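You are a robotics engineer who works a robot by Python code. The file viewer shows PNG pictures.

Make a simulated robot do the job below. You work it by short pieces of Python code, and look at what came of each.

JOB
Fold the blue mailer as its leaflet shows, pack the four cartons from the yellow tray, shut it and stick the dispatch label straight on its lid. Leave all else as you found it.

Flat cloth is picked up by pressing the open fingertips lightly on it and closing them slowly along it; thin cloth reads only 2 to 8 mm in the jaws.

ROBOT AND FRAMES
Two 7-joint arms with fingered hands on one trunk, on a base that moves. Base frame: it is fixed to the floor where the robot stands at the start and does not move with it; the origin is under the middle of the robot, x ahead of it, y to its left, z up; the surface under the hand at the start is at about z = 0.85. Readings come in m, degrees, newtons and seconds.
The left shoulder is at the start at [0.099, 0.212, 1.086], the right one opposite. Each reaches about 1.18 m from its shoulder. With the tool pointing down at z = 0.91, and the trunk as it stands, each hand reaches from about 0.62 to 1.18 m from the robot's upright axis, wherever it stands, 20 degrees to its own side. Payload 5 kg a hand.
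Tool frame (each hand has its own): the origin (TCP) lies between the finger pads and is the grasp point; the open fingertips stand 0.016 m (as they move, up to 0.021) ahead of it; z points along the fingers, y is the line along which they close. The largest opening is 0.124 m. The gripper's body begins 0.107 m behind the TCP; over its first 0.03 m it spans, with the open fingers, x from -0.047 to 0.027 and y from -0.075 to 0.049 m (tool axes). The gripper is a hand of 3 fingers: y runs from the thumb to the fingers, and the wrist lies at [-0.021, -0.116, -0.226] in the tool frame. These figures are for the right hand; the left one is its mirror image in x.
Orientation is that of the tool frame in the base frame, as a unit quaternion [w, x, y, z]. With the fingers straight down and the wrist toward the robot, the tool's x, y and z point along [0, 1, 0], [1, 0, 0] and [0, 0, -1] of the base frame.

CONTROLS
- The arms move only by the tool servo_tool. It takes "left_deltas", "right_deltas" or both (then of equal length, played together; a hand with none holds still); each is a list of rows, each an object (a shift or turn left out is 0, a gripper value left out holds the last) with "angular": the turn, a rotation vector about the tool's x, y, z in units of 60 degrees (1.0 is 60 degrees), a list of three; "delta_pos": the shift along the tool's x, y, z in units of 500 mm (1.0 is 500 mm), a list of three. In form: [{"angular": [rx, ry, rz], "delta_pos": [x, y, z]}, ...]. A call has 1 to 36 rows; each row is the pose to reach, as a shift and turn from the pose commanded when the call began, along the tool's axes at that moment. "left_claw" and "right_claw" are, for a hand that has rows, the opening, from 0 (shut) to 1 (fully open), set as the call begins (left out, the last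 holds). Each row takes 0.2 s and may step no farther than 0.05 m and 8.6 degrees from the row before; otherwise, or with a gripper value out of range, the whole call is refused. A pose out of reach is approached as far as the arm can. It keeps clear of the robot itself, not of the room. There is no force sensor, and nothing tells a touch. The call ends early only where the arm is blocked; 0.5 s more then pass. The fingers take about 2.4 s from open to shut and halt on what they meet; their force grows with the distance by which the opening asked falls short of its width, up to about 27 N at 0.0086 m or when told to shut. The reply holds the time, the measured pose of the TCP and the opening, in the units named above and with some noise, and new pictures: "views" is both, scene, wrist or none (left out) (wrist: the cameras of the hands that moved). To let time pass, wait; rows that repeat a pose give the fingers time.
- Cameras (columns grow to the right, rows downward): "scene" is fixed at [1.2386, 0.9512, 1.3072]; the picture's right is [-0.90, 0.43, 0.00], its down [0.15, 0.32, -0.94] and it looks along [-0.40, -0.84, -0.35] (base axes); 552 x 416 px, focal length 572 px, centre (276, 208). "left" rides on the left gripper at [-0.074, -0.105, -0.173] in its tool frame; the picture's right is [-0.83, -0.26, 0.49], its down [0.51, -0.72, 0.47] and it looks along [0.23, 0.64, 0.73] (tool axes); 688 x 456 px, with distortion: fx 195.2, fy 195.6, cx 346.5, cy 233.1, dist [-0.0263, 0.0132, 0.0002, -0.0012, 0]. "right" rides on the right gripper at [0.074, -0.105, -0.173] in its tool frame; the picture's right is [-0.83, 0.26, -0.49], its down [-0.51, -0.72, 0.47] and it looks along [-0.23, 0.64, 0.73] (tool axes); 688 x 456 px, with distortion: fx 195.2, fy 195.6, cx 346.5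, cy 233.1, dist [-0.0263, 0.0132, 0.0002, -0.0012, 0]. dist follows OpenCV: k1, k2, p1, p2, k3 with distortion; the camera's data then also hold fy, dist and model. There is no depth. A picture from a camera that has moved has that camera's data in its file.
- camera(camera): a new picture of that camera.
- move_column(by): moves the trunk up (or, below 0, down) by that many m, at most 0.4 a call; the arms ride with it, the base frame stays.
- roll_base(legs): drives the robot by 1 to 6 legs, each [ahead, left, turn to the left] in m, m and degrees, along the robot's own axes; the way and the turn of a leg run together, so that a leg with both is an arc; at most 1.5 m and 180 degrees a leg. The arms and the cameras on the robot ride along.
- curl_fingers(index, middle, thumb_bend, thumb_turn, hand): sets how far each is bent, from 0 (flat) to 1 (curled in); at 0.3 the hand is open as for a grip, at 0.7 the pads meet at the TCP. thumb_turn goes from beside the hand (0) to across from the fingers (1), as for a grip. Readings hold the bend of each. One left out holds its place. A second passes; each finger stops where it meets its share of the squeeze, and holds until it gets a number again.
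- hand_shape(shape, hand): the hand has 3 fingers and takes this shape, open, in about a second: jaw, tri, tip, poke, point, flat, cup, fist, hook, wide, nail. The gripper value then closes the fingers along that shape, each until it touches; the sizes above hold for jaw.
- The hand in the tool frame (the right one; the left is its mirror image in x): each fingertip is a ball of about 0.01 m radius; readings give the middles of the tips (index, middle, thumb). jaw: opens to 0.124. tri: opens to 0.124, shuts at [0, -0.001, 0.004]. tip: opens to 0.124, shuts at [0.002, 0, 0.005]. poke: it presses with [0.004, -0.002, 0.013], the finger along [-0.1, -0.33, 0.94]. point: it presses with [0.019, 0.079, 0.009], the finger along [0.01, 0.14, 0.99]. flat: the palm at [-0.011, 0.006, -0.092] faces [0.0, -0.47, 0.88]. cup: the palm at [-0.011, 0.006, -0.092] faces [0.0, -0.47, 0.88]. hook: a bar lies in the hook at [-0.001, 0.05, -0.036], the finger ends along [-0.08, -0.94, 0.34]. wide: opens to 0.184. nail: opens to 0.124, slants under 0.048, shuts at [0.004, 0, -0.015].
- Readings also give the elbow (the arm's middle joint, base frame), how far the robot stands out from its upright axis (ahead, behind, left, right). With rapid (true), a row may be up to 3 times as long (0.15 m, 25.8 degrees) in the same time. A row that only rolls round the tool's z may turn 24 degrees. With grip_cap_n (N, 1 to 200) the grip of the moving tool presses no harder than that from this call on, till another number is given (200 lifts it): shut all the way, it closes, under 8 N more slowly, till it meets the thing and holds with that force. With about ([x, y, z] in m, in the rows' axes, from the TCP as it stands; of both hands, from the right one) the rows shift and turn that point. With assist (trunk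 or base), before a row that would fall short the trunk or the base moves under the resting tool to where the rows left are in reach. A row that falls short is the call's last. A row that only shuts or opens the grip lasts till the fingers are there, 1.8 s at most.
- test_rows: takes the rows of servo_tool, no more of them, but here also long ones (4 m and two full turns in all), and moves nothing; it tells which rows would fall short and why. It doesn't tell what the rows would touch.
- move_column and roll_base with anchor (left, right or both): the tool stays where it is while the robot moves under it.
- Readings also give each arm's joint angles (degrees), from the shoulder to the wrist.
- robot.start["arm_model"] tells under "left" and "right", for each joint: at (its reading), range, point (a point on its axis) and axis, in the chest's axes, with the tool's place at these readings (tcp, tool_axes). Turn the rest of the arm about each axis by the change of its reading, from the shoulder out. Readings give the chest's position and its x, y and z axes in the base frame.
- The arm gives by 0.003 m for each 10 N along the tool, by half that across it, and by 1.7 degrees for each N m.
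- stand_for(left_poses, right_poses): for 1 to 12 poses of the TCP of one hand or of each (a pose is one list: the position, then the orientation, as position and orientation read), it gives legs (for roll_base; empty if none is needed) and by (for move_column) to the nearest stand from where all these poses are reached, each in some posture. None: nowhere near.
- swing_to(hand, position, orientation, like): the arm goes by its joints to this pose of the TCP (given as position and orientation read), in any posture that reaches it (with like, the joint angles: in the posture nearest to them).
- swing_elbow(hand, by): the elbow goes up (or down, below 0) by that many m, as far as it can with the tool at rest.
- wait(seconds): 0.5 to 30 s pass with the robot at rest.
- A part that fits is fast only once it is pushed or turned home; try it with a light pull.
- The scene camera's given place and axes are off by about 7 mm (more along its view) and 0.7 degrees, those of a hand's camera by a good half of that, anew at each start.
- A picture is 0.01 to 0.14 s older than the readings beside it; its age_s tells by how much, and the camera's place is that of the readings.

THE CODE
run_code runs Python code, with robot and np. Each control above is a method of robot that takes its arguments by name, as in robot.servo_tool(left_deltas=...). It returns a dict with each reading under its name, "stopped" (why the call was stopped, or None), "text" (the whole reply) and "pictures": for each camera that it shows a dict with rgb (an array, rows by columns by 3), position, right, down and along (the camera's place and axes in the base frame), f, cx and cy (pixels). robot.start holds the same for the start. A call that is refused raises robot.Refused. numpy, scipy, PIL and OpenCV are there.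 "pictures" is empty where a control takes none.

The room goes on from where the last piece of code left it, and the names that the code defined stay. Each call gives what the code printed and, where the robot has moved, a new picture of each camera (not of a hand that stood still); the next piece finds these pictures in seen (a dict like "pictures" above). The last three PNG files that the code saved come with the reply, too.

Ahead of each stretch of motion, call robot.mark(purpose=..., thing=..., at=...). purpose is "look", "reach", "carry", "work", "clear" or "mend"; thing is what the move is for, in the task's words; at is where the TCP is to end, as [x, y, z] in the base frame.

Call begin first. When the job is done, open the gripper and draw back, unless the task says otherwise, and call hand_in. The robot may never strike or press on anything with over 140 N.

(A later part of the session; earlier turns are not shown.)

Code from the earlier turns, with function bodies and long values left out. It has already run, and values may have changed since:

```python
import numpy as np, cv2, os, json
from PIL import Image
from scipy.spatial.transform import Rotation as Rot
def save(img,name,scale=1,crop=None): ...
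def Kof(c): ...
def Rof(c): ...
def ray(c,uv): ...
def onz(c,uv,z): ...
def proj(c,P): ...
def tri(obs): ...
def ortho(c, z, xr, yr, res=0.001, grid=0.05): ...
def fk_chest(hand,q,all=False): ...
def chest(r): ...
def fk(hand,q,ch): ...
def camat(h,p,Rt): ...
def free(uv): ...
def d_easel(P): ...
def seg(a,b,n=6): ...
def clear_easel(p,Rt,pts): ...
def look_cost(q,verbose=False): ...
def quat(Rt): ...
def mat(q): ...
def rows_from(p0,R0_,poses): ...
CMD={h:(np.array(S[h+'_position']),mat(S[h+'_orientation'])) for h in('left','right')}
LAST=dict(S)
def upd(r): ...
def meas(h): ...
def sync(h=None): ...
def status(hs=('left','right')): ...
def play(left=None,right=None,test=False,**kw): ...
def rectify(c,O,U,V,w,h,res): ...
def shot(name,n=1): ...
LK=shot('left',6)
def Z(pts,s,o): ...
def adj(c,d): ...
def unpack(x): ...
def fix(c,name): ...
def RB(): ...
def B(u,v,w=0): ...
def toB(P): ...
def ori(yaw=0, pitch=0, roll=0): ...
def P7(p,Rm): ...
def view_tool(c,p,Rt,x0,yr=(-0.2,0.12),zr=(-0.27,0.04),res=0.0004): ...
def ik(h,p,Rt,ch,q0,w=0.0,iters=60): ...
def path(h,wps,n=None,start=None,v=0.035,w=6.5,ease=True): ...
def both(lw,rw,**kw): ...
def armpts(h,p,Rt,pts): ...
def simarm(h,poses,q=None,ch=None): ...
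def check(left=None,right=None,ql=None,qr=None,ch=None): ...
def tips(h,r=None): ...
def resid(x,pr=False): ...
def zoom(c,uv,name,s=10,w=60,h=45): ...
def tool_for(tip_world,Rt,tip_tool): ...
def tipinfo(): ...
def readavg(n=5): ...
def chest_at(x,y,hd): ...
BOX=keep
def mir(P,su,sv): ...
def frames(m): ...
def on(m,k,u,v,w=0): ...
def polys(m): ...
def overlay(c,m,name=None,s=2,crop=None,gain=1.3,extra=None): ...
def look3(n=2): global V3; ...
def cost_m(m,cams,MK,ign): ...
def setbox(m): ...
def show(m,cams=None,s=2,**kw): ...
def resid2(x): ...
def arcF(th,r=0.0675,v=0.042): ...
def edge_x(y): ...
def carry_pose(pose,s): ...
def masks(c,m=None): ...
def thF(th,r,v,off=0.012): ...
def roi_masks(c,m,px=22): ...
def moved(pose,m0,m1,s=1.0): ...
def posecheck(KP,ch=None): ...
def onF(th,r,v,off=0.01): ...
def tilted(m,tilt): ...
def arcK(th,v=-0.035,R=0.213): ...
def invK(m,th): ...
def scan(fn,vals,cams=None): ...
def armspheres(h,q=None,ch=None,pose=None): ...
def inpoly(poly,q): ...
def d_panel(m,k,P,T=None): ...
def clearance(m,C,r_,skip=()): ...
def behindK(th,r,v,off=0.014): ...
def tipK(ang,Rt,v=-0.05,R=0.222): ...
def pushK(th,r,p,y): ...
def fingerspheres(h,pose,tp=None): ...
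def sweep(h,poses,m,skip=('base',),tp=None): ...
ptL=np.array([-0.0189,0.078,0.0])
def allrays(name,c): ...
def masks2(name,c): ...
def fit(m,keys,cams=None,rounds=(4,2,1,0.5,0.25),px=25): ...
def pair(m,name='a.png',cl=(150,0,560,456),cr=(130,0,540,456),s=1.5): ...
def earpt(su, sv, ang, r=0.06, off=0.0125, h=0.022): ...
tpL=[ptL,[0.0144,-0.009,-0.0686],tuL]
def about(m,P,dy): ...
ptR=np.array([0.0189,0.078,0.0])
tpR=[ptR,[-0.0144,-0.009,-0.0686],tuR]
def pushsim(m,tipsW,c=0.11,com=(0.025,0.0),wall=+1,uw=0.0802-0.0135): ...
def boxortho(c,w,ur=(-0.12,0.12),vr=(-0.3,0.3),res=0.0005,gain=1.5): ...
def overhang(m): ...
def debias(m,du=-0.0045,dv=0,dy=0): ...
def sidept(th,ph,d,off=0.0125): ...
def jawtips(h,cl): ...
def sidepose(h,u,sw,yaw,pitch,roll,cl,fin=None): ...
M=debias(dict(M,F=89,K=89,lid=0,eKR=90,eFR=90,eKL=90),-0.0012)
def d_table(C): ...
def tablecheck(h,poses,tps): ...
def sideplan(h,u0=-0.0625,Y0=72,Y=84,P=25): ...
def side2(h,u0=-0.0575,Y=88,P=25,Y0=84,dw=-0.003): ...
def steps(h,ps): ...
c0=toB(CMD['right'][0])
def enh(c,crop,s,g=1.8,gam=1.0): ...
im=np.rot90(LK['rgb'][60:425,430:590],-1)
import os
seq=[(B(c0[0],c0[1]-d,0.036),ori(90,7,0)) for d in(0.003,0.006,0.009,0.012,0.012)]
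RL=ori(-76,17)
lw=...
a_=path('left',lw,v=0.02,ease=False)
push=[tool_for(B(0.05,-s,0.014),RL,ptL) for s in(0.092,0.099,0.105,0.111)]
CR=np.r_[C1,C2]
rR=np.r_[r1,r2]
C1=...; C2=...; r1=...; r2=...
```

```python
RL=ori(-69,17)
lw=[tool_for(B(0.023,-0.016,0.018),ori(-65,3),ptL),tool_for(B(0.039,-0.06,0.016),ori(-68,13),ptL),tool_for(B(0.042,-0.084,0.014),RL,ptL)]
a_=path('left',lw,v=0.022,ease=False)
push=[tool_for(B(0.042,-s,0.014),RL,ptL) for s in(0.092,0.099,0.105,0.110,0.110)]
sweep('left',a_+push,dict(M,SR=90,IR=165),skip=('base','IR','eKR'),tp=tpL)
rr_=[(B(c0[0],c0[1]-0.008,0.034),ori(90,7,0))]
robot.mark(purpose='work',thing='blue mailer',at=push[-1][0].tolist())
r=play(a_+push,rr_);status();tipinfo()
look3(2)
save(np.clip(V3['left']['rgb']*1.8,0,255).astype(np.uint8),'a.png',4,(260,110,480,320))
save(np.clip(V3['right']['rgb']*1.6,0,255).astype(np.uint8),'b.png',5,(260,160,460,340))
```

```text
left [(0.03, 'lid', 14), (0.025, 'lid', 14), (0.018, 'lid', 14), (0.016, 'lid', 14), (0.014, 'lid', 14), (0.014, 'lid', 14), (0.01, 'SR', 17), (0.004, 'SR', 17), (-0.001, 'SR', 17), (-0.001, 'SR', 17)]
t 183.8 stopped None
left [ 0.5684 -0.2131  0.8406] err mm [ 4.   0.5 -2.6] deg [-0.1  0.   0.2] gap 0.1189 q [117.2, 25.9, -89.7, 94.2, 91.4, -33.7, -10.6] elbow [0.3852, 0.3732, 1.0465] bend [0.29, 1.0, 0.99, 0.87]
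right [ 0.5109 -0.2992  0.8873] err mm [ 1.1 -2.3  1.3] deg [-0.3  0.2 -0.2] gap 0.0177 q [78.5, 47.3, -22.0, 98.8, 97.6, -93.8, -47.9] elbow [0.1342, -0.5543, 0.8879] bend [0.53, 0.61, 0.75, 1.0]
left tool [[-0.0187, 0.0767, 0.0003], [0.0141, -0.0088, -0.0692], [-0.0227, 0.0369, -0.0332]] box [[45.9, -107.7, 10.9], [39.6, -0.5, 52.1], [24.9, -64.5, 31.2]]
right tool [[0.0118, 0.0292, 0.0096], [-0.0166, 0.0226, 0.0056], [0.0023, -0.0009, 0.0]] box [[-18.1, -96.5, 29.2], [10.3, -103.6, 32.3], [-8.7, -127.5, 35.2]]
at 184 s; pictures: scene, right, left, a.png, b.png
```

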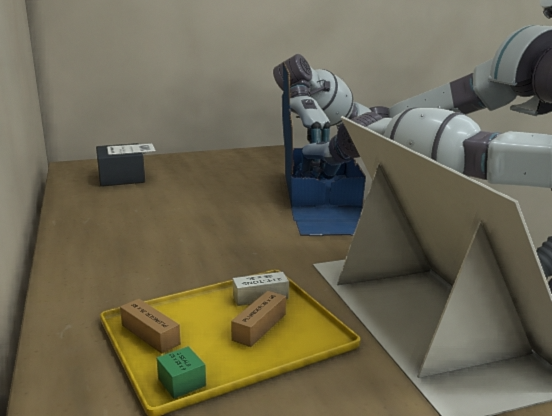

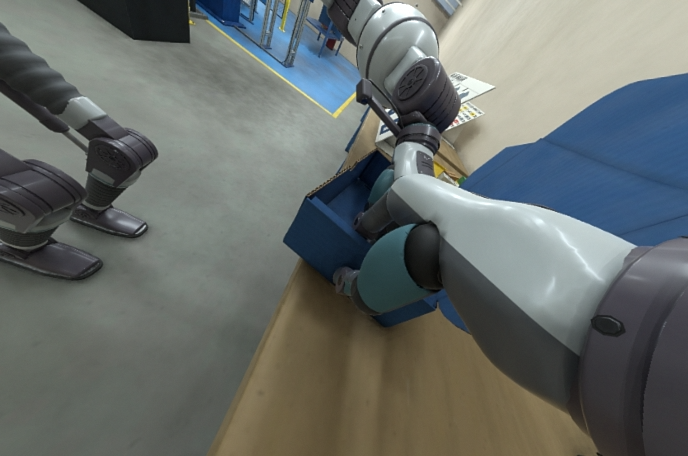

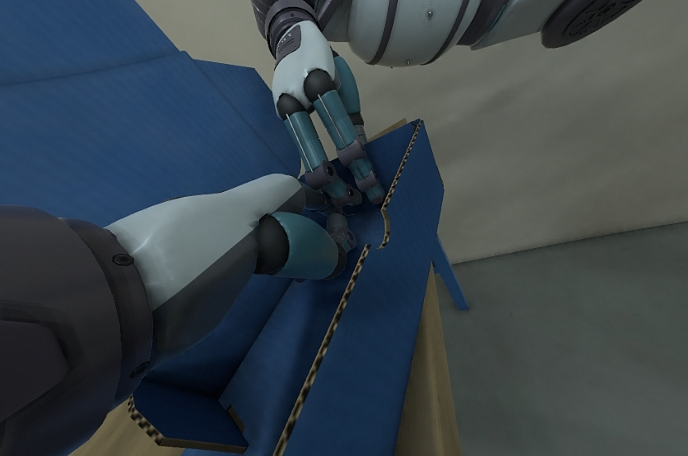

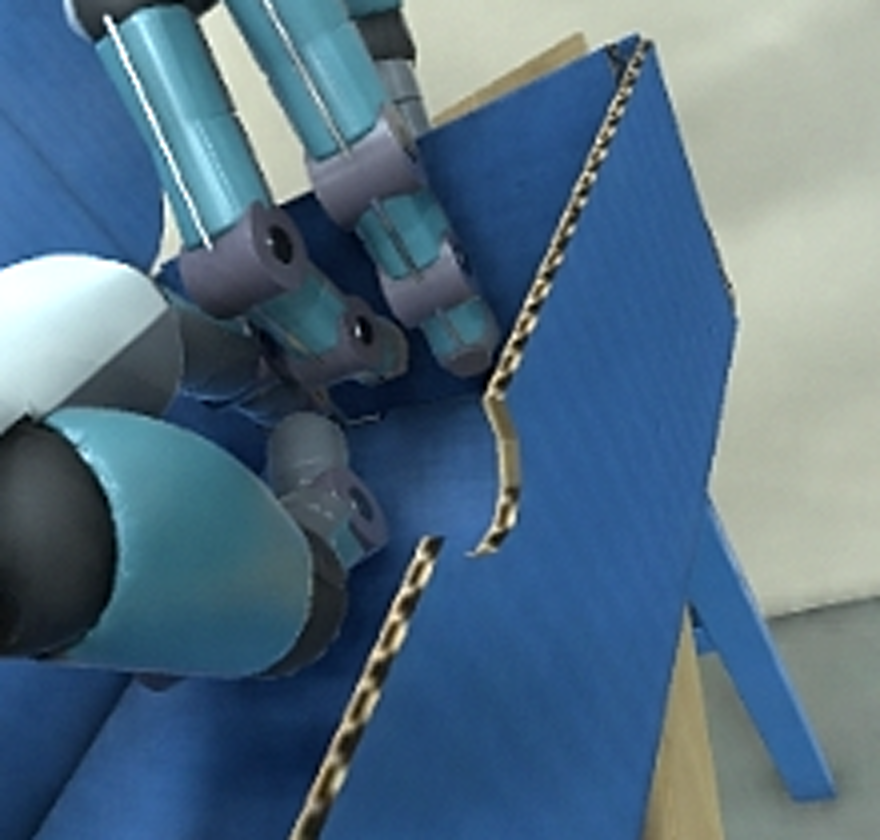

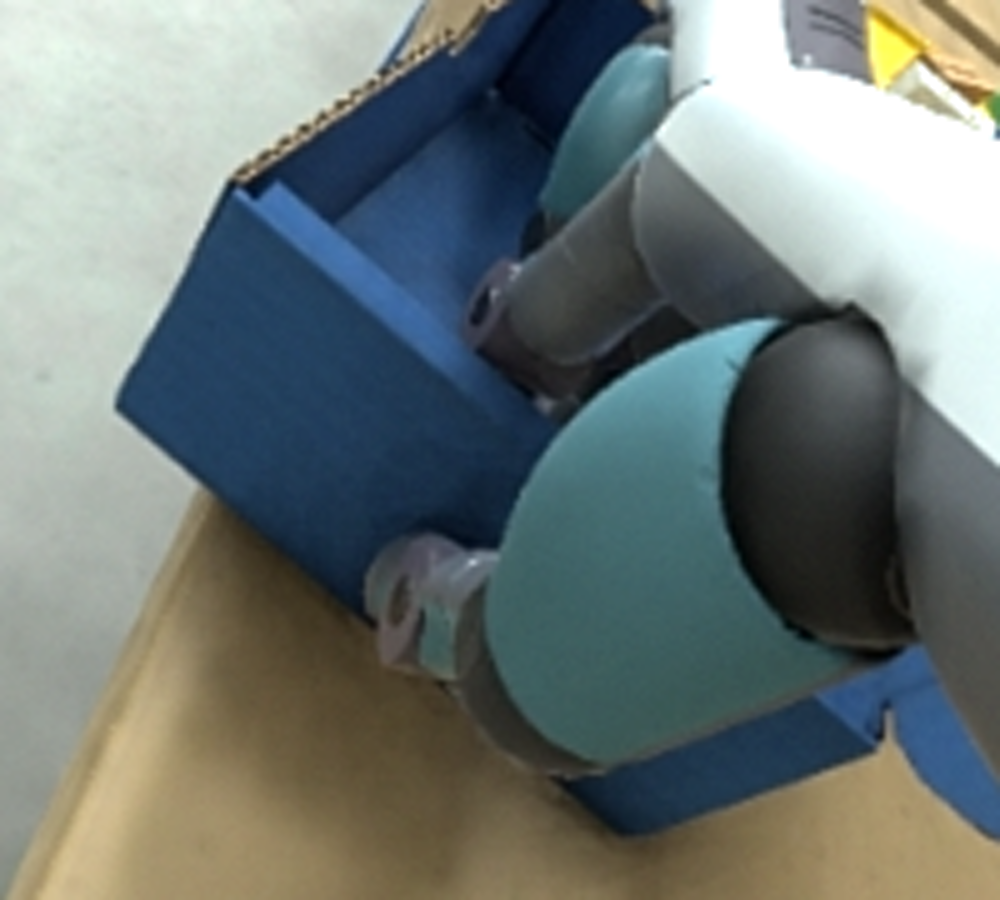

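```python
look3(6)
m0=dict(M,SR=90,IR=180);piv=B(-0.0087,-0.12,0);a=np.radians(-15);Rz=Rot.from_euler('z',a).as_matrix();o=Rz@(BOX['o']-piv)+piv
m0.update(x=o[0],y=o[1],yaw=M['yaw']-15)
M=fit(m0,['x','y','yaw','K','lid'],px=40);M=debias(M,-0.002);tipinfo();print(overhang(M))
pair(M,'a.png')
Image.fromarray(enh(V3['left'],(325,190,405,235),14,3.0)).save('b.png')
overlay(V3['scene'],M,'c.png',4,(250,50,400,250))
```

```text
fit 4150 {'x': 0.5628, 'y': -0.1841, 'yaw': -23.2, 'K': 89.5, 'lid': -0.5}
left tool [[-0.0187, 0.0767, 0.0003], [0.0141, -0.0088, -0.0692], [-0.0227, 0.0369, -0.0332]] box [[45.7, -95.2, 10.9], [13.5, 7.2, 52.1], [14.8, -58.4, 31.2]]
right tool [[0.0118, 0.0292, 0.0096], [-0.0166, 0.0226, 0.0056], [0.0023, -0.0009, 0.0]] box [[-19.1, -99.9, 29.2], [10.2, -99.9, 32.3], [-2.4, -127.7, 35.2]]
[-0.068, -0.004, 0.06]
at 184 s; pictures: a.png, b.png, c.png
```

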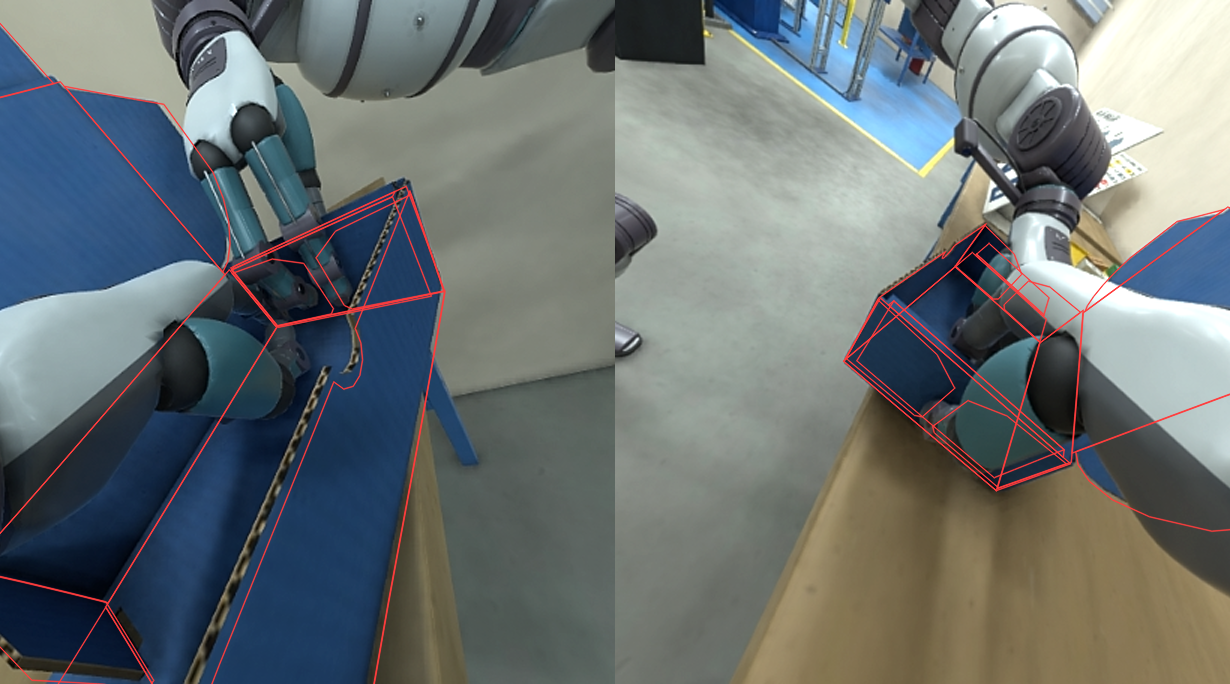

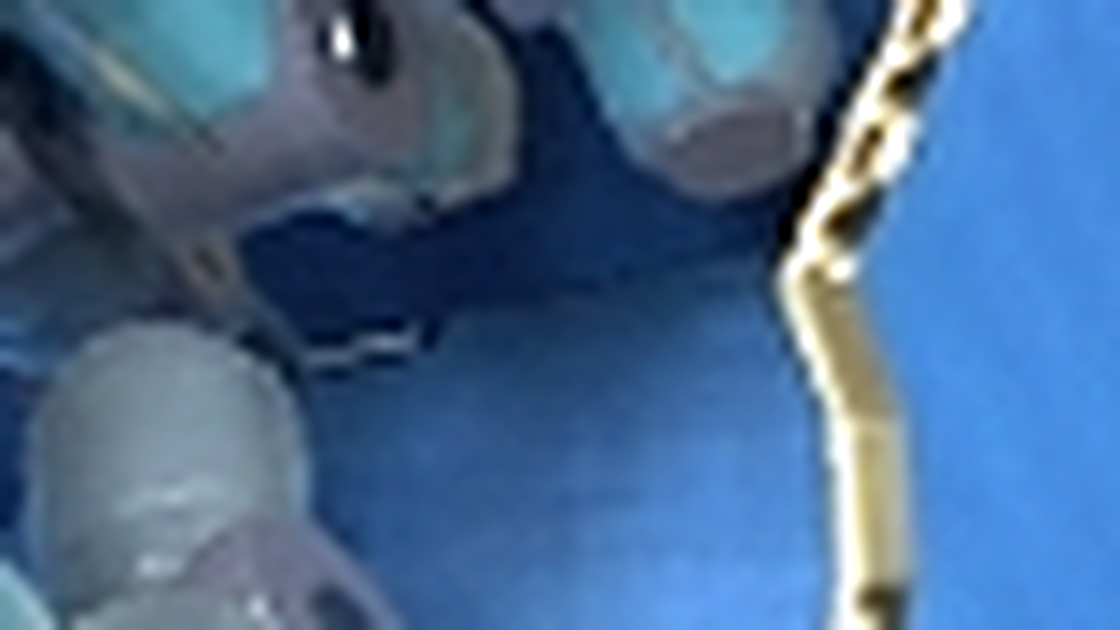

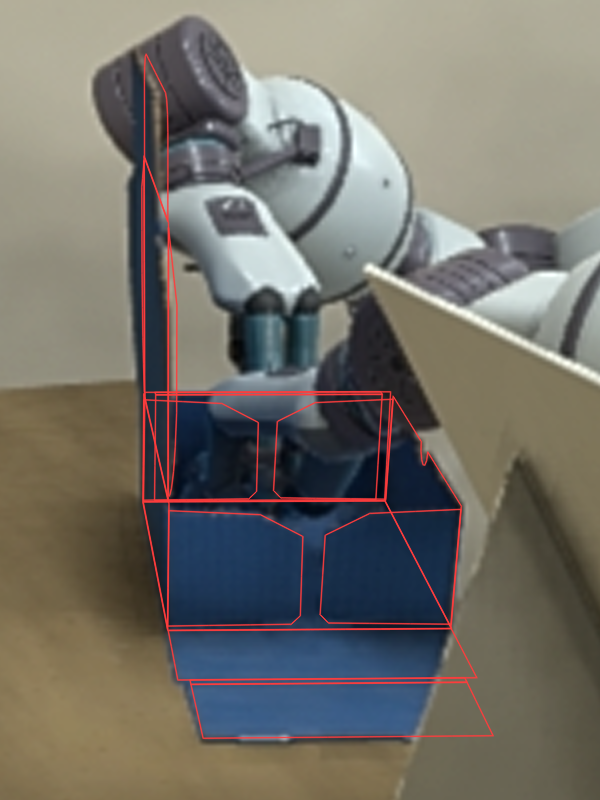

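```python
M['SR']=90;M['IR']=180
Mt=dict(M,x=0.540,y=-0.176,yaw=-5.0);print(overhang(Mt))
lw=[tool_for(B(0.03,-0.06,0.03),ori(-58,14),ptL),tool_for(B(0.0,0.0,0.085),ori(-56,10),ptL),tool_for(B(-0.045,0.07,0.11),ori(-54,10),ptL)]
setbox(Mt);lw+=[tool_for(B(-0.06,0.19,0.085),ori(-68,16),ptL)];setbox(M)
a_=path('left',lw,v=0.032)
n=len(a_);k0=n-7
sfr=[0]*k0+list(0.5-0.5*np.cos(np.pi*np.arange(1,8)/7))
b_=[moved(CMD['right'],M,Mt,s) for s in sfr]
ms=[dict(M,x=M['x']+(Mt['x']-M['x'])*s,y=M['y']+(Mt['y']-M['y'])*s,yaw=M['yaw']+(Mt['yaw']-M['yaw'])*s) for s in sfr]
sweep('left',a_,ms,tp=tpL);check(a_,b_);steps('right',b_)
play(a_,b_,test=True);
```

```text
[0.033, 0.02, 0.008]
left [(0.019, 'IR', 17), (0.035, 'IR', 17), (0.043, 'lid', 14), (0.05, 'F', 22), (0.056, 'F', 22), (0.053, 'F', 19), (0.054, 'F', 17), (0.046, 'F', 17), (0.032, 'eFL', 17), (0.03, 'eFL', 17), (0.039, 'eFL', 17), (0.05, 'eFL', 17), (0.062, 'eFL', 17)]
left n 13 err 0.0 margin 26 easel 0.11 @ 1 wall 0.576 table 0.038 q end [ 89.  57. -46. 118.  94. -59. -19.] elbow [0.2  0.59 0.96]
right n 13 err 0.0 margin 25 easel 0.401 @ 0 wall 0.123 table 0.007 q end [ 99.  54. -53.  89. 116. -90. -69.] elbow [ 0.16 -0.58  0.99]
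arm-arm 0.017 @ 0
steps [(0.0, 0.0), (0.0, 0.0), (0.0, 0.0), (0.0, 0.0), (0.0, 0.0), (0.0, 0.0), (0.001, 0.9), (0.002, 2.5), (0.003, 3.7), (0.004, 4.1), (0.004, 3.7), (0.003, 2.5), (0.001, 0.9)]
every row is in reach
left fingertips at the last pose, as now bent (base frame): [[0.498, 0.02, 0.935], [0.499, 0.125, 0.978], [0.479, 0.063, 0.956]]
right fingertips at the last pose, as now bent (base frame): [[0.51, -0.274, 0.882], [0.539, -0.275, 0.885], [0.524, -0.303, 0.887]]
at 184 s; pictures: scene
```

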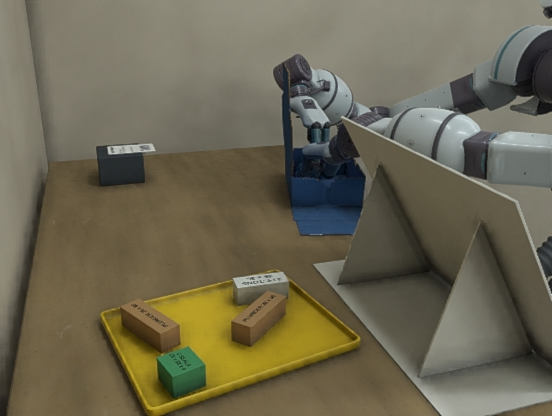

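```python
robot.mark(purpose='work',thing='blue mailer',at=b_[-1][0].tolist())
r=play(a_,b_);status()
look3(2)
M=debias(fit(Mt,['x','y','yaw','K','lid'],px=40),-0.003);tipinfo();print(overhang(M));pair(M,'a.png')
Image.fromarray(np.r_[boxortho(V3['left'],0)]).save('b.png')
```

```text
t 187.7 stopped None
left [0.4927 0.0944 0.9132] err mm [-0.2 -1.3 -2.3] deg [-0.3 -0.1 -0. ] gap 0.0001 q [118.6, 63.8, -83.2, 118.7, 105.8, -41.3, -22.6] elbow [0.2007, 0.6236, 1.0822] bend [0.28, 1.0, 0.99, 0.87]
right [ 0.527  -0.2995  0.8881] err mm [0.1 0.4 2.1] deg [-0.7 -0.   0.2] gap 0.0175 q [87.2, 44.7, -30.2, 89.1, 104.0, -103.0, -64.1] elbow [0.1789, -0.5399, 0.9103] bend [0.52, 0.59, 0.75, 1.0]
fit 8170 {'x': 0.5155, 'y': -0.1757, 'yaw': 7.3, 'K': 89.5, 'lid': -0.5}
left tool [[-0.019, 0.0775, 0.0004], [0.0141, -0.0088, -0.0692], [-0.0227, 0.0369, -0.0332]] box [[8.5, 194.2, 82.5], [23.9, 300.7, 125.2], [-3.3, 241.3, 103.4]]
right tool [[0.0127, 0.0283, 0.0102], [-0.0168, 0.026, 0.0061], [-0.0002, 0.0002, -0.0002]] box [[-15.0, -95.4, 29.1], [14.5, -97.1, 32.9], [-1.1, -124.0, 36.3]]
[0.109, 0.045, -0.018]
at 188 s; pictures: scene, right, left, a.png, b.png
```

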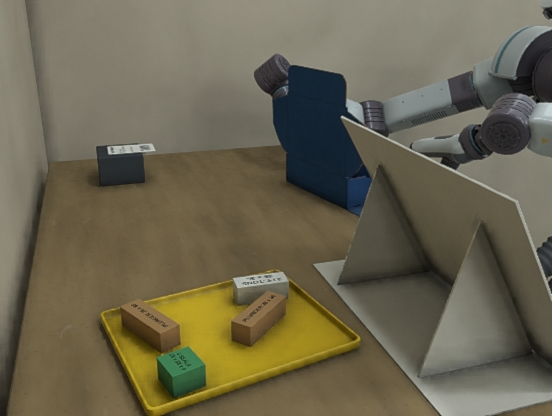

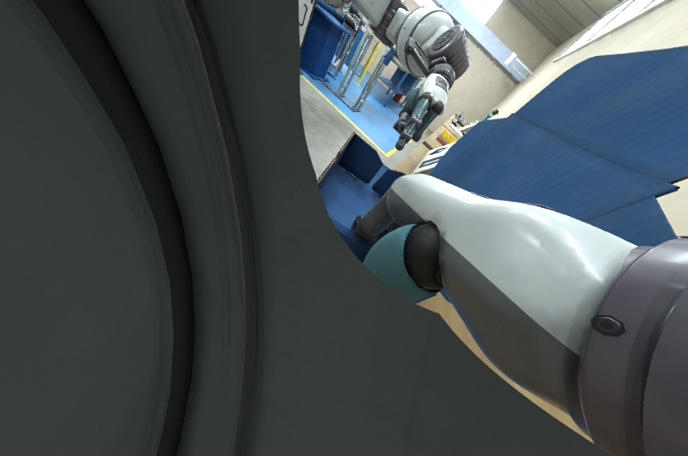

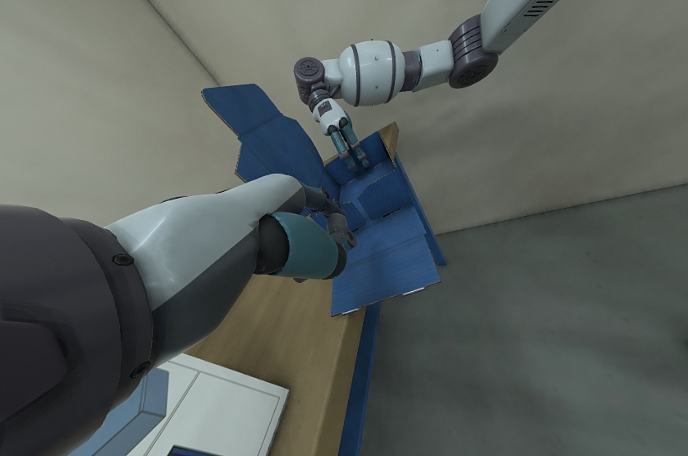

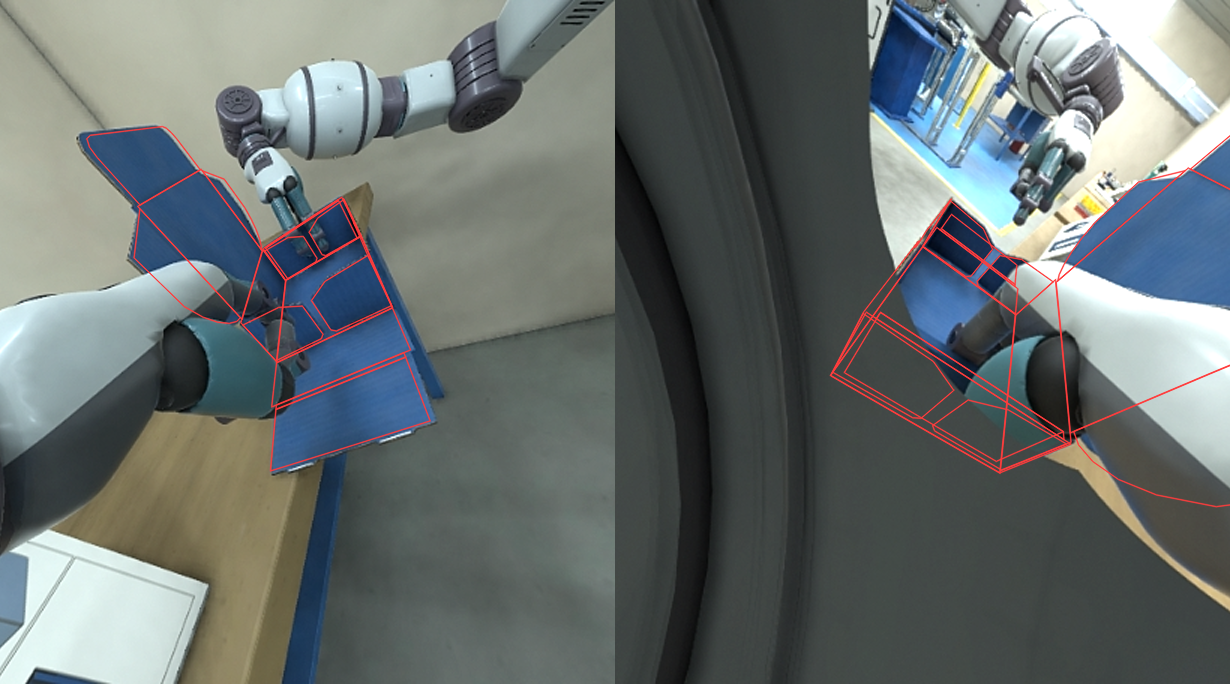

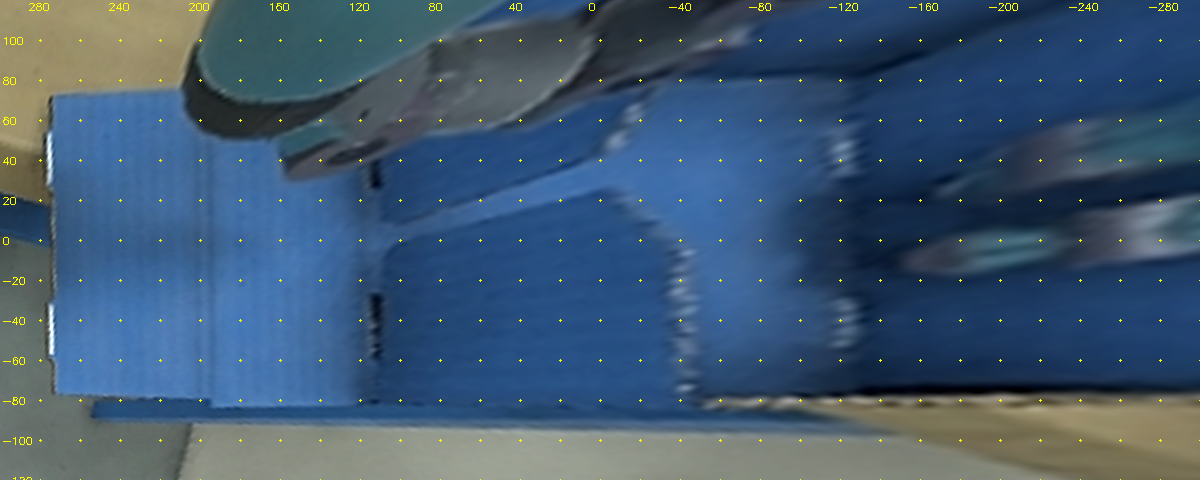

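```python
c1=toB(CMD['right'][0]);print(c1)
hov=tool_for(B(0.028,-0.005,0.10),ori(66,0),ptR);print(toB(hov[0]))
p0=CMD['right'];st=(B(c1[0],-0.112,c1[2]+0.001),ori(90,6))
b_=[(p0[0]+(st[0]-p0[0])*0.4,p0[1]),(p0[0]+(st[0]-p0[0])*0.8,st[1]),st]
b_+=path('right',[(B(0.0,-0.112,0.075),ori(82,3)),hov],start=st,v=0.03)
sweep('right',b_,M,tp=jawtips('right',0.3));check(None,b_)
robot.mark(purpose='clear',thing='blue mailer',at=b_[-1][0].tolist())
r=play(right=b_,right_claw=0.3);status()
look3(3)
M=debias(fit(M,['x','y','yaw','K','lid'],px=30),-0.002);tipinfo();print(overhang(M));pair(M,'a.png')
Image.fromarray(np.r_[boxortho(V3['left'],0),boxortho(V3['right'],0)]).save('b.png')
```

```text
[-0.0014532 -0.1245978  0.034    ]
[ 0.01354055 -0.08394387  0.1       ]
right [(0.009, 'IR', 20), (0.011, 'SR', 19), (0.008, 'SR', 19), (0.008, 'SR', 19), (0.008, 'SR', 19), (0.004, 'SR', 19), (0.004, 'PR', 19), (0.007, 'PR', 19)]
right n 8 err 0.0 margin 19 easel 0.358 @ 7 wall 0.144 table 0.03 q end [106.  55. -54. 100. 103. -81. -35.] elbow [ 0.17 -0.59  1.03]
arm-arm 0.186 @ 7
t 190.5 stopped None
left [0.4927 0.0944 0.9131] err mm [-0.2 -1.3 -2.4] deg [-0.3 -0.1 -0. ] gap 0.0001 q [118.5, 63.8, -83.2, 118.7, 105.8, -41.2, -22.7] elbow [0.197, 0.6203, 1.0819] bend [0.28, 1.0, 0.99, 0.87]
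right [ 0.5362 -0.2602  0.953 ] err mm [-0.4 -2.5  1. ] deg [-0.  -0.1  0. ] gap 0.0382 q [91.7, 46.0, -31.8, 99.8, 92.9, -94.1, -33.3] elbow [0.1892, -0.5463, 0.9423] bend [0.58, 0.58, 0.58, 1.0]
fit 10358 {'x': 0.518, 'y': -0.1634, 'yaw': 8.3, 'K': 90.5, 'lid': -0.5}
left tool [[-0.019, 0.0775, 0.0004], [0.0141, -0.0088, -0.0692], [-0.0227, 0.0369, -0.0332]] box [[6.6, 182.2, 82.4], [23.9, 288.4, 125.1], [-4.4, 229.5, 103.3]]
right tool [[0.0074, 0.028, 0.0057], [-0.016, 0.029, 0.0043], [0.0002, -0.0288, 0.0046]] box [[11.1, -69.9, 95.3], [32.8, -78.9, 96.7], [-6.3, -124.5, 96.4]]
[0.111, 0.043, -0.025]
at 190 s; pictures: scene, right, a.png, b.png
```

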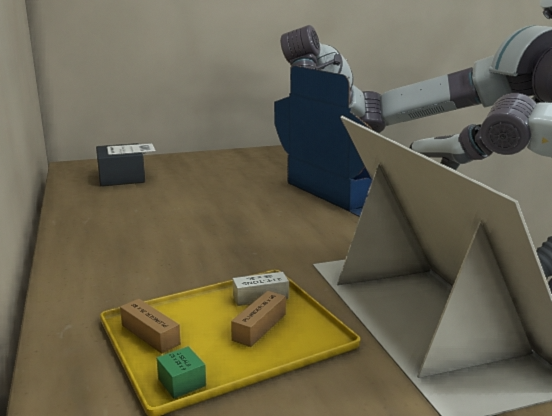

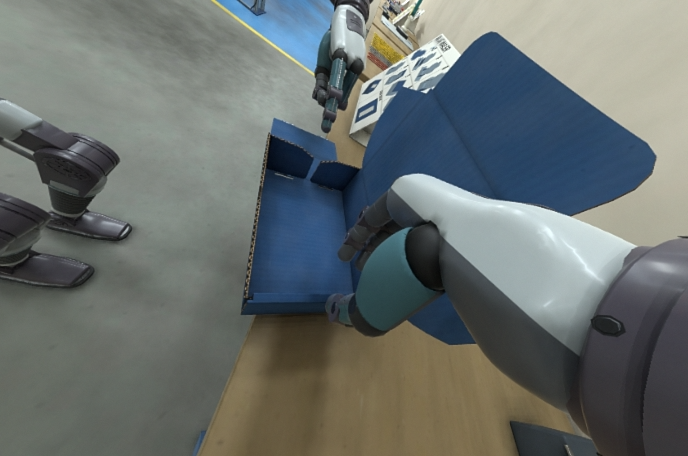

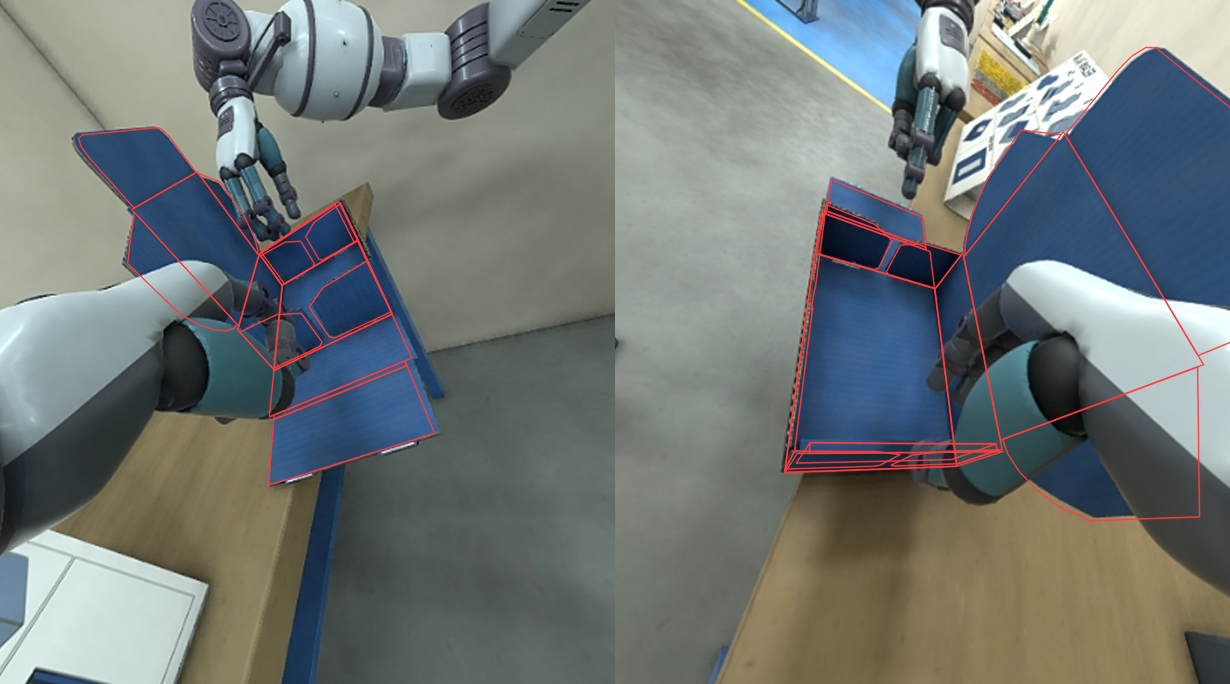

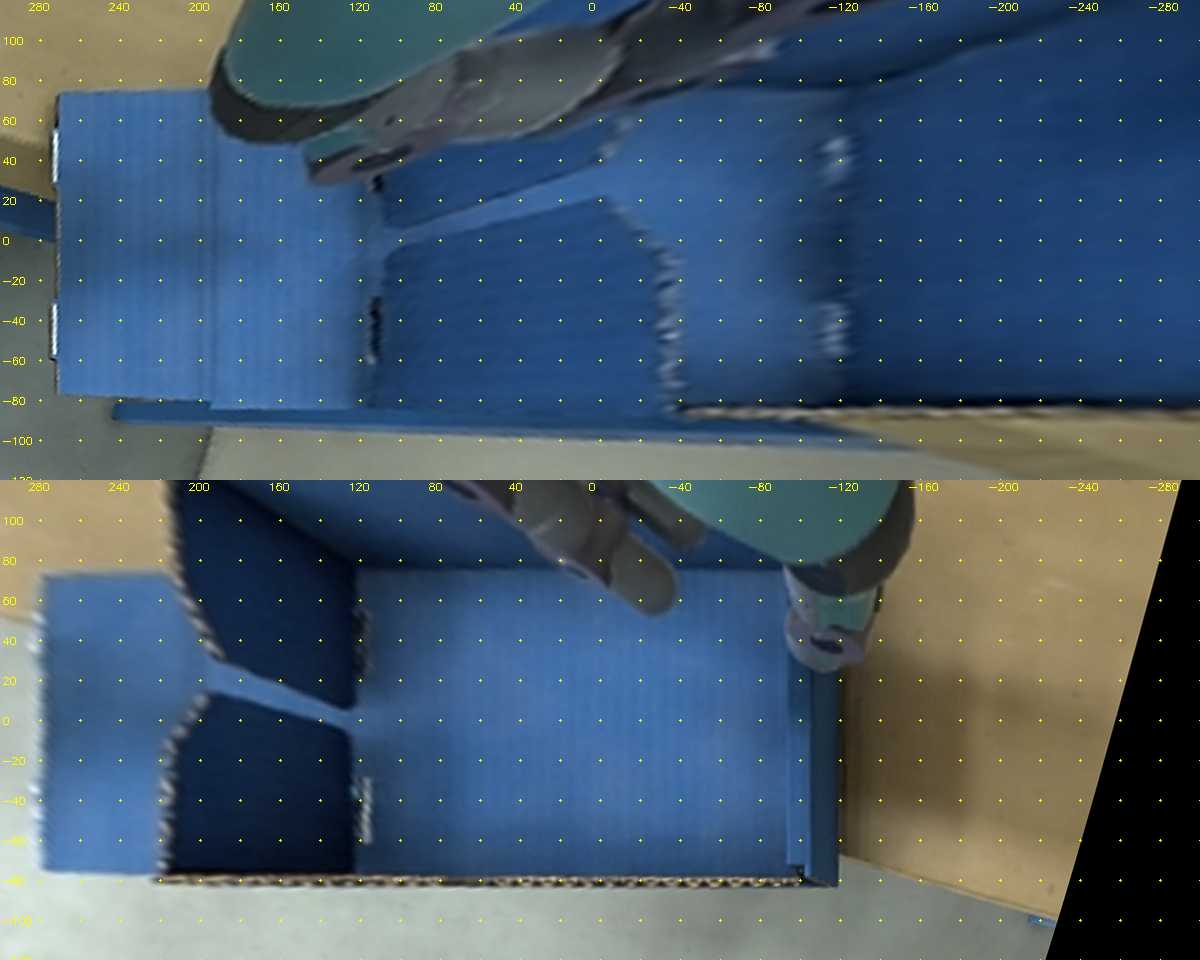

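```python
M=debias(dict(M,F=90,K=90),-0.0012)
def sideL(dw=0.001):
    h='left'
    pre=[((0.25,0.055),-0.010,78,28),((0.298,0.012),-0.014,82,42),((0.296,-0.02),-0.014,83,48),((0.274,-0.031),-0.014,84,50)]
    K_=[(-6,0,0.056,-0.014,84,50,1),(3,0,0.053,-0.014,85,50,1),(13,4,0.051,-0.014,86,48,1),(24,10,0.049,-0.013,86,45,1),(35,16,0.048,-0.012,86,42,1),
     (45,19,0.047,-0.010,86,39,0.93),(54,21,0.047,-0.008,86,36,0.85),(63,23,0.047,-0.006,86,33,0.77),(71,26,0.047,-0.003,86,30,0.68),(79,30,0.047,0.0,87,28,0.6),(86,36,0.048,0.003,87,28,0.52),(90,46,0.048,0.006,88,28,0.45),
     (90,59,0.049,0.009,88,28,0.45),(90,73,0.05,0.011,88,28,0.45),(90,86,0.05,0.012,88,27,0.45),(90,99,0.052,0.012,88,23,0.45),(90,112,0.054,0.012,89,19,0.45),(90,125,0.056,0.012,90,15,0.45),(90,138,0.057,0.012,90,10,0.45)]
    pp=[sidepose(h,u,sw,y,p,0,1,1) for sw,u,y,p in pre]
    ps=[sidepose(h,k[3],sidept(*k[:3])+[0,dw],k[4],k[5],0,k[6],1) for k in K_]
    return pp,ps,[dict(M,SL=k[0],IL=k[1]) for k in K_],[k[6] for k in K_]
pp,ps,ms,cls=sideL()
ap=path('left',pp,v=0.03,ease=False)
Rp=ori(62,0);pinR=tool_for(B(0.028,-0.012,-0.007),Rp,ptR)
bp=path('right',[tool_for(B(0.028,-0.012,0.03),Rp,ptR),tool_for(B(0.028,-0.012,0.012),Rp,ptR),pinR],v=0.025,ease=False)
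check(ap+ps,bp);sweep('left',ap,M,tp=jawtips('left',1));tablecheck('left',ap+ps,[jawtips('left',c) for c in [1]*len(ap)+cls]);steps('left',ap+ps)
sweep('left',ps,ms,skip=('base','IL','PL','SL'),tp=jawtips('left',0.5));sweep('right',bp,M,tp=tpR)
for (p,Rt),cl in zip(ps,cls): print((toB(p+np.array(jawtips('left',cl))@Rt.T)*1000).round().tolist())
play(ap+ps,bp,test=True);
```

```text
left n 27 err 0.0 margin 16 easel 0.133 @ 8 wall 0.697 table -0.202 q end [ 99.  37. -57. 111.  86. -66. -13.] elbow [0.31 0.47 0.95]
right n 27 err 0.0 margin 29 easel 0.348 @ 4 wall 0.144 table 0.047 q end [ 95.  56. -54. 102.  97. -73. -35.] elbow [ 0.15 -0.59  0.98]
arm-arm 0.041 @ 26
left [(0.064, 'IL', 17), (0.056, 'IL', 17), (0.046, 'IL', 17), (0.032, 'IL', 18), (0.019, 'IL', 17), (0.014, 'IL', 17), (0.018, 'IL', 17), (0.019, 'IL', 17)]
table [(0.068, 18), (0.068, 18), (0.067, 18), (0.064, 18), (0.061, 18), (0.059, 18), (0.058, 18), (0.052, 18), (0.046, 18), (0.046, 18), (0.05, 18), (0.063, 18), (0.081, 18), (0.082, 19), (0.081, 19), (0.085, 19), (0.089, 19), (0.091, 19), (0.089, 19), (0.085, 19), (0.077, 19), (0.066, 19), (0.056, 19), (0.048, 19), (0.04, 19), (0.032, 19), (0.026, 19)]
steps [(0.033, 4.1), (0.029, 4.1), (0.024, 4.1), (0.027, 5.5), (0.03, 5.6), (0.026, 5.2), (0.028, 4.4), (0.027, 2.4), (0.021, 0.0), (0.021, 1.0), (0.029, 2.2), (0.033, 3.0), (0.032, 3.0), (0.03, 3.0), (0.028, 3.0), (0.027, 3.0), (0.026, 3.0), (0.026, 2.2), (0.026, 0.0), (0.021, 1.0), (0.013, 0.0), (0.014, 0.0), (0.012, 1.0), (0.01, 4.0), (0.011, 4.1), (0.011, 4.1), (0.011, 5.0)]
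left [(0.147, 'eFL', 17), (0.141, 'eFL', 17), (0.136, 'eFL', 17), (0.127, 'eFL', 17), (0.113, 'eFL', 17), (0.094, 'eFL', 17), (0.078, 'eFL', 17), (0.064, 'eFL', 17), (0.055, 'eFL', 17), (0.05, 'eFL', 17), (0.051, 'eFL', 17), (0.039, 'eFL', 19), (0.028, 'eFL', 19), (0.016, 'eFL', 19), (0.008, 'eFL', 19), (0.005, 'eFL', 19), (0.005, 'eFL', 19), (0.008, 'eFL', 19), (0.015, 'eFL', 19)]
right [(0.024, 'lid', 14), (0.024, 'lid', 14), (0.019, 'PR', 18), (0.001, 'IR', 18), (-0.009, 'PR', 16)]
[[-38.0, 251.0, -27.0], [-14.0, 254.0, -27.0], [-40.0, 345.0, -135.0]]
[[-38.0, 251.0, -5.0], [-14.0, 253.0, -5.0], [-38.0, 345.0, -114.0]]
[[-38.0, 249.0, 21.0], [-14.0, 250.0, 21.0], [-37.0, 346.0, -84.0]]
[[-37.0, 239.0, 50.0], [-13.0, 240.0, 50.0], [-36.0, 342.0, -50.0]]
[[-36.0, 223.0, 76.0], [-12.0, 225.0, 76.0], [-35.0, 331.0, -18.0]]
[[-34.0, 206.0, 94.0], [-10.0, 207.0, 94.0], [-33.0, 312.0, 11.0]]
[[-32.0, 188.0, 108.0], [-8.0, 190.0, 108.0], [-31.0, 291.0, 36.0]]
[[-30.0, 169.0, 118.0], [-6.0, 171.0, 118.0], [-29.0, 267.0, 57.0]]
[[-27.0, 149.0, 125.0], [-3.0, 151.0, 125.0], [-25.0, 241.0, 74.0]]
[[-24.0, 128.0, 128.0], [-0.0, 130.0, 128.0], [-20.0, 213.0, 85.0]]
[[-21.0, 107.0, 127.0], [3.0, 108.0, 127.0], [-17.0, 183.0, 89.0]]
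[[-18.0, 90.0, 122.0], [6.0, 91.0, 122.0], [-12.0, 159.0, 88.0]]
[[-15.0, 80.0, 116.0], [9.0, 81.0, 116.0], [-9.0, 148.0, 82.0]]
[[-13.0, 71.0, 106.0], [11.0, 72.0, 106.0], [-7.0, 139.0, 72.0]]
[[-12.0, 65.0, 95.0], [12.0, 66.0, 95.0], [-6.0, 134.0, 62.0]]
[[-12.0, 61.0, 83.0], [12.0, 61.0, 83.0], [-6.0, 132.0, 55.0]]
[[-12.0, 59.0, 69.0], [12.0, 60.0, 69.0], [-5.0, 132.0, 46.0]]
[[-13.0, 61.0, 55.0], [12.0, 61.0, 55.0], [-4.0, 135.0, 37.0]]
[[-12.0, 66.0, 42.0], [12.0, 66.0, 42.0], [-4.0, 141.0, 31.0]]
every row is in reach
left fingertips at the last pose, as now bent (base frame): [[0.489, -0.14, 0.91], [0.507, -0.038, 0.963], [0.478, -0.095, 0.935]]
right fingertips at the last pose, as now bent (base frame): [[0.537, -0.224, 0.841], [0.56, -0.231, 0.841], [0.526, -0.28, 0.842]]
at 190 s; pictures: scene
```

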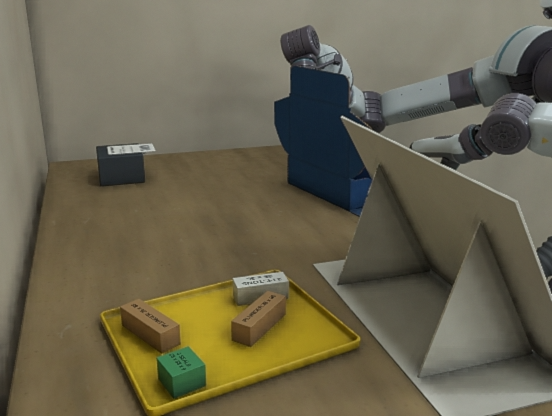

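```python
pinR=tool_for(B(0.028,0.008,-0.007),Rp,ptR)
bp=path('right',[tool_for(B(0.028,0.008,0.045),Rp,ptR),tool_for(B(0.028,0.008,0.012),Rp,ptR),pinR],v=0.025,ease=False)
sweep('right',bp,M,tp=tpR)
robot.mark(purpose='reach',thing='blue mailer',at=ap[-1][0].tolist())
r=robot.hand_shape(shape='point',hand='right');upd(r)
r=robot.hand_shape(shape='jaw',hand='left');upd(r);tipinfo()
r=play(ap,bp);status();tipinfo()
look3(2);M2=debias(fit(M,['x','y','yaw'],px=20),-0.002);pair(M2,'a.png');setbox(M)
```

```text
right [(0.024, 'lid', 14), (0.024, 'lid', 14), (0.023, 'lid', 14), (0.018, 'IR', 18), (0.001, 'IR', 16)]
left tool [[-0.0099, 0.0724, 0.0035], [0.0153, 0.0622, 0.0059], [-0.0022, -0.0661, 0.0041]] box [[16.2, 187.6, 78.0], [39.7, 200.4, 72.9], [3.8, 320.0, 38.6]]
right tool [[0.0196, 0.0774, -0.0003], [-0.0136, -0.0092, -0.0698], [0.0229, 0.0366, -0.0322]] box [[22.2, -19.8, 101.5], [15.5, -112.3, 171.0], [1.9, -55.4, 133.4]]
t 195.7 stopped None
left [0.434  0.1485 0.7693] err mm [ 0.4 -1.2  0. ] deg [-0.  -0.3 -0.2] gap 0.1219 q [51.7, 66.8, -39.4, 113.1, 159.0, -35.8, -102.2] elbow [0.0423, 0.6494, 0.9145] bend [0.3, 0.3, 0.32, 0.97]
right [ 0.5328 -0.2331  0.8548] err mm [-0.1 -1.4  9.8] deg [ 2.7 -0.7  0. ] gap 0.0001 q [81.5, 46.0, -32.0, 103.0, 88.0, -84.3, -33.6] elbow [0.1583, -0.5456, 0.8902] bend [0.28, 1.0, 1.0, 0.86]
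left tool [[-0.0099, 0.0724, 0.0035], [0.0152, 0.0716, 0.0046], [0.0006, -0.0735, 0.0025]] box [[-40.1, 270.9, -29.4], [-15.1, 273.1, -30.6], [-38.6, 365.8, -140.7]]
right tool [[0.0187, 0.0794, -0.0011], [-0.0136, -0.0092, -0.0698], [0.0229, 0.0366, -0.0322]] box [[28.5, 7.6, 7.8], [14.1, -88.7, 72.0], [4.1, -29.5, 36.8]]
fit 9834 {'x': 0.5174, 'y': -0.1616, 'yaw': 8.4}
at 196 s; pictures: scene, right, left, a.png
```

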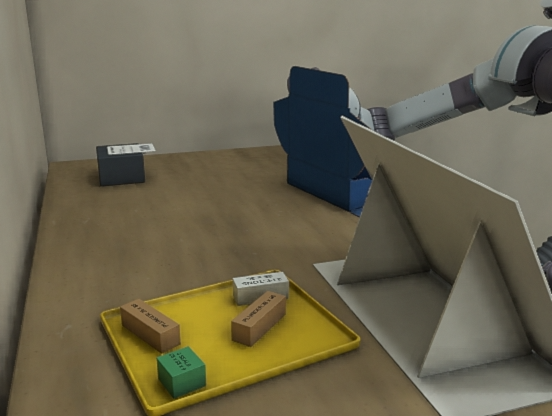

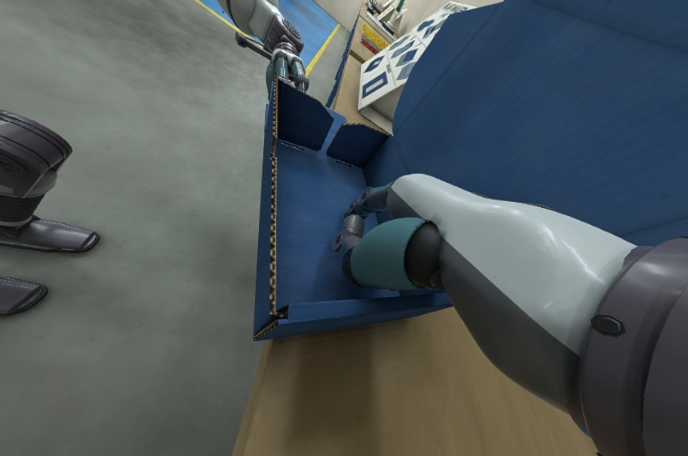

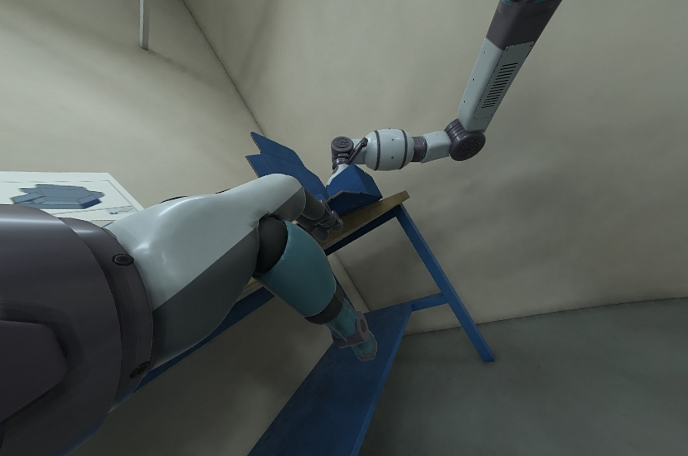

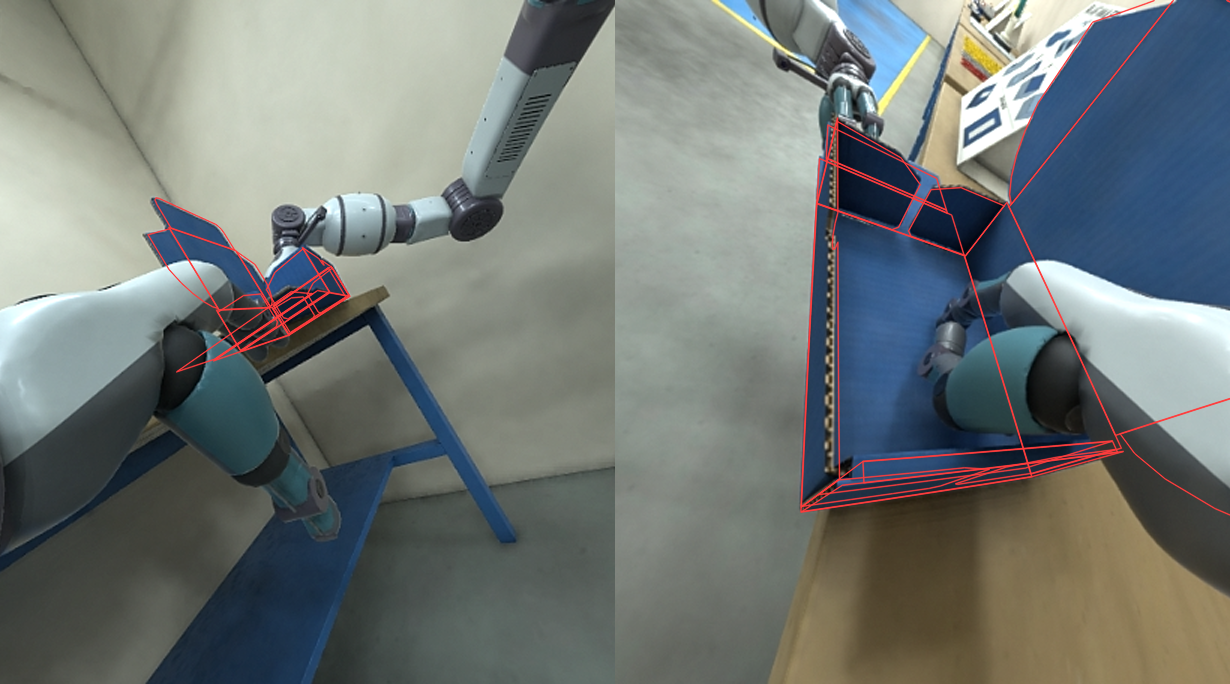

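```python
play(left=ps,test=True)
robot.mark(purpose='work',thing='blue mailer',at=ps[-1][0].tolist())
r=play(left=ps[:5]);status();tipinfo()
look3(1);pair(ms[4],'a.png',cl=(200,60,500,360),cr=(200,0,500,300),s=2)
```

```text
every row is in reach
left fingertips at the last pose, as now bent (base frame): [[0.498, -0.133, 0.905], [0.522, -0.13, 0.904], [0.486, 0.01, 0.882]]
t 197.9 stopped None
left [0.4454 0.1084 0.885 ] err mm [ 2.6 -0.4  1. ] deg [-0.1 -0.2 -0. ] gap 0.1192 q [66.2, 66.3, -38.7, 121.0, 130.8, -34.5, -62.4] elbow [0.0927, 0.6446, 0.9416] bend [0.3, 0.3, 0.29, 0.97]
right [ 0.5321 -0.232   0.8556] err mm [-0.8 -0.3 10.6] deg [ 2.7 -0.7  0. ] gap 0.0001 q [81.4, 46.0, -32.1, 102.9, 87.9, -84.1, -33.7] elbow [0.1536, -0.546, 0.8892] bend [0.28, 1.0, 1.0, 0.86]
left tool [[-0.0099, 0.0724, 0.0035], [0.0164, 0.0718, 0.004], [0.0004, -0.0719, 0.0011]] box [[-35.6, 222.8, 78.9], [-9.4, 224.7, 78.2], [-32.5, 331.9, -16.0]]
right tool [[0.0194, 0.078, -0.0003], [-0.0136, -0.0092, -0.0698], [0.0229, 0.0366, -0.0322]] box [[26.7, 7.9, 7.7], [13.6, -87.5, 72.8], [3.6, -28.3, 37.6]]
at 198 s; pictures: scene, left, a.png
```

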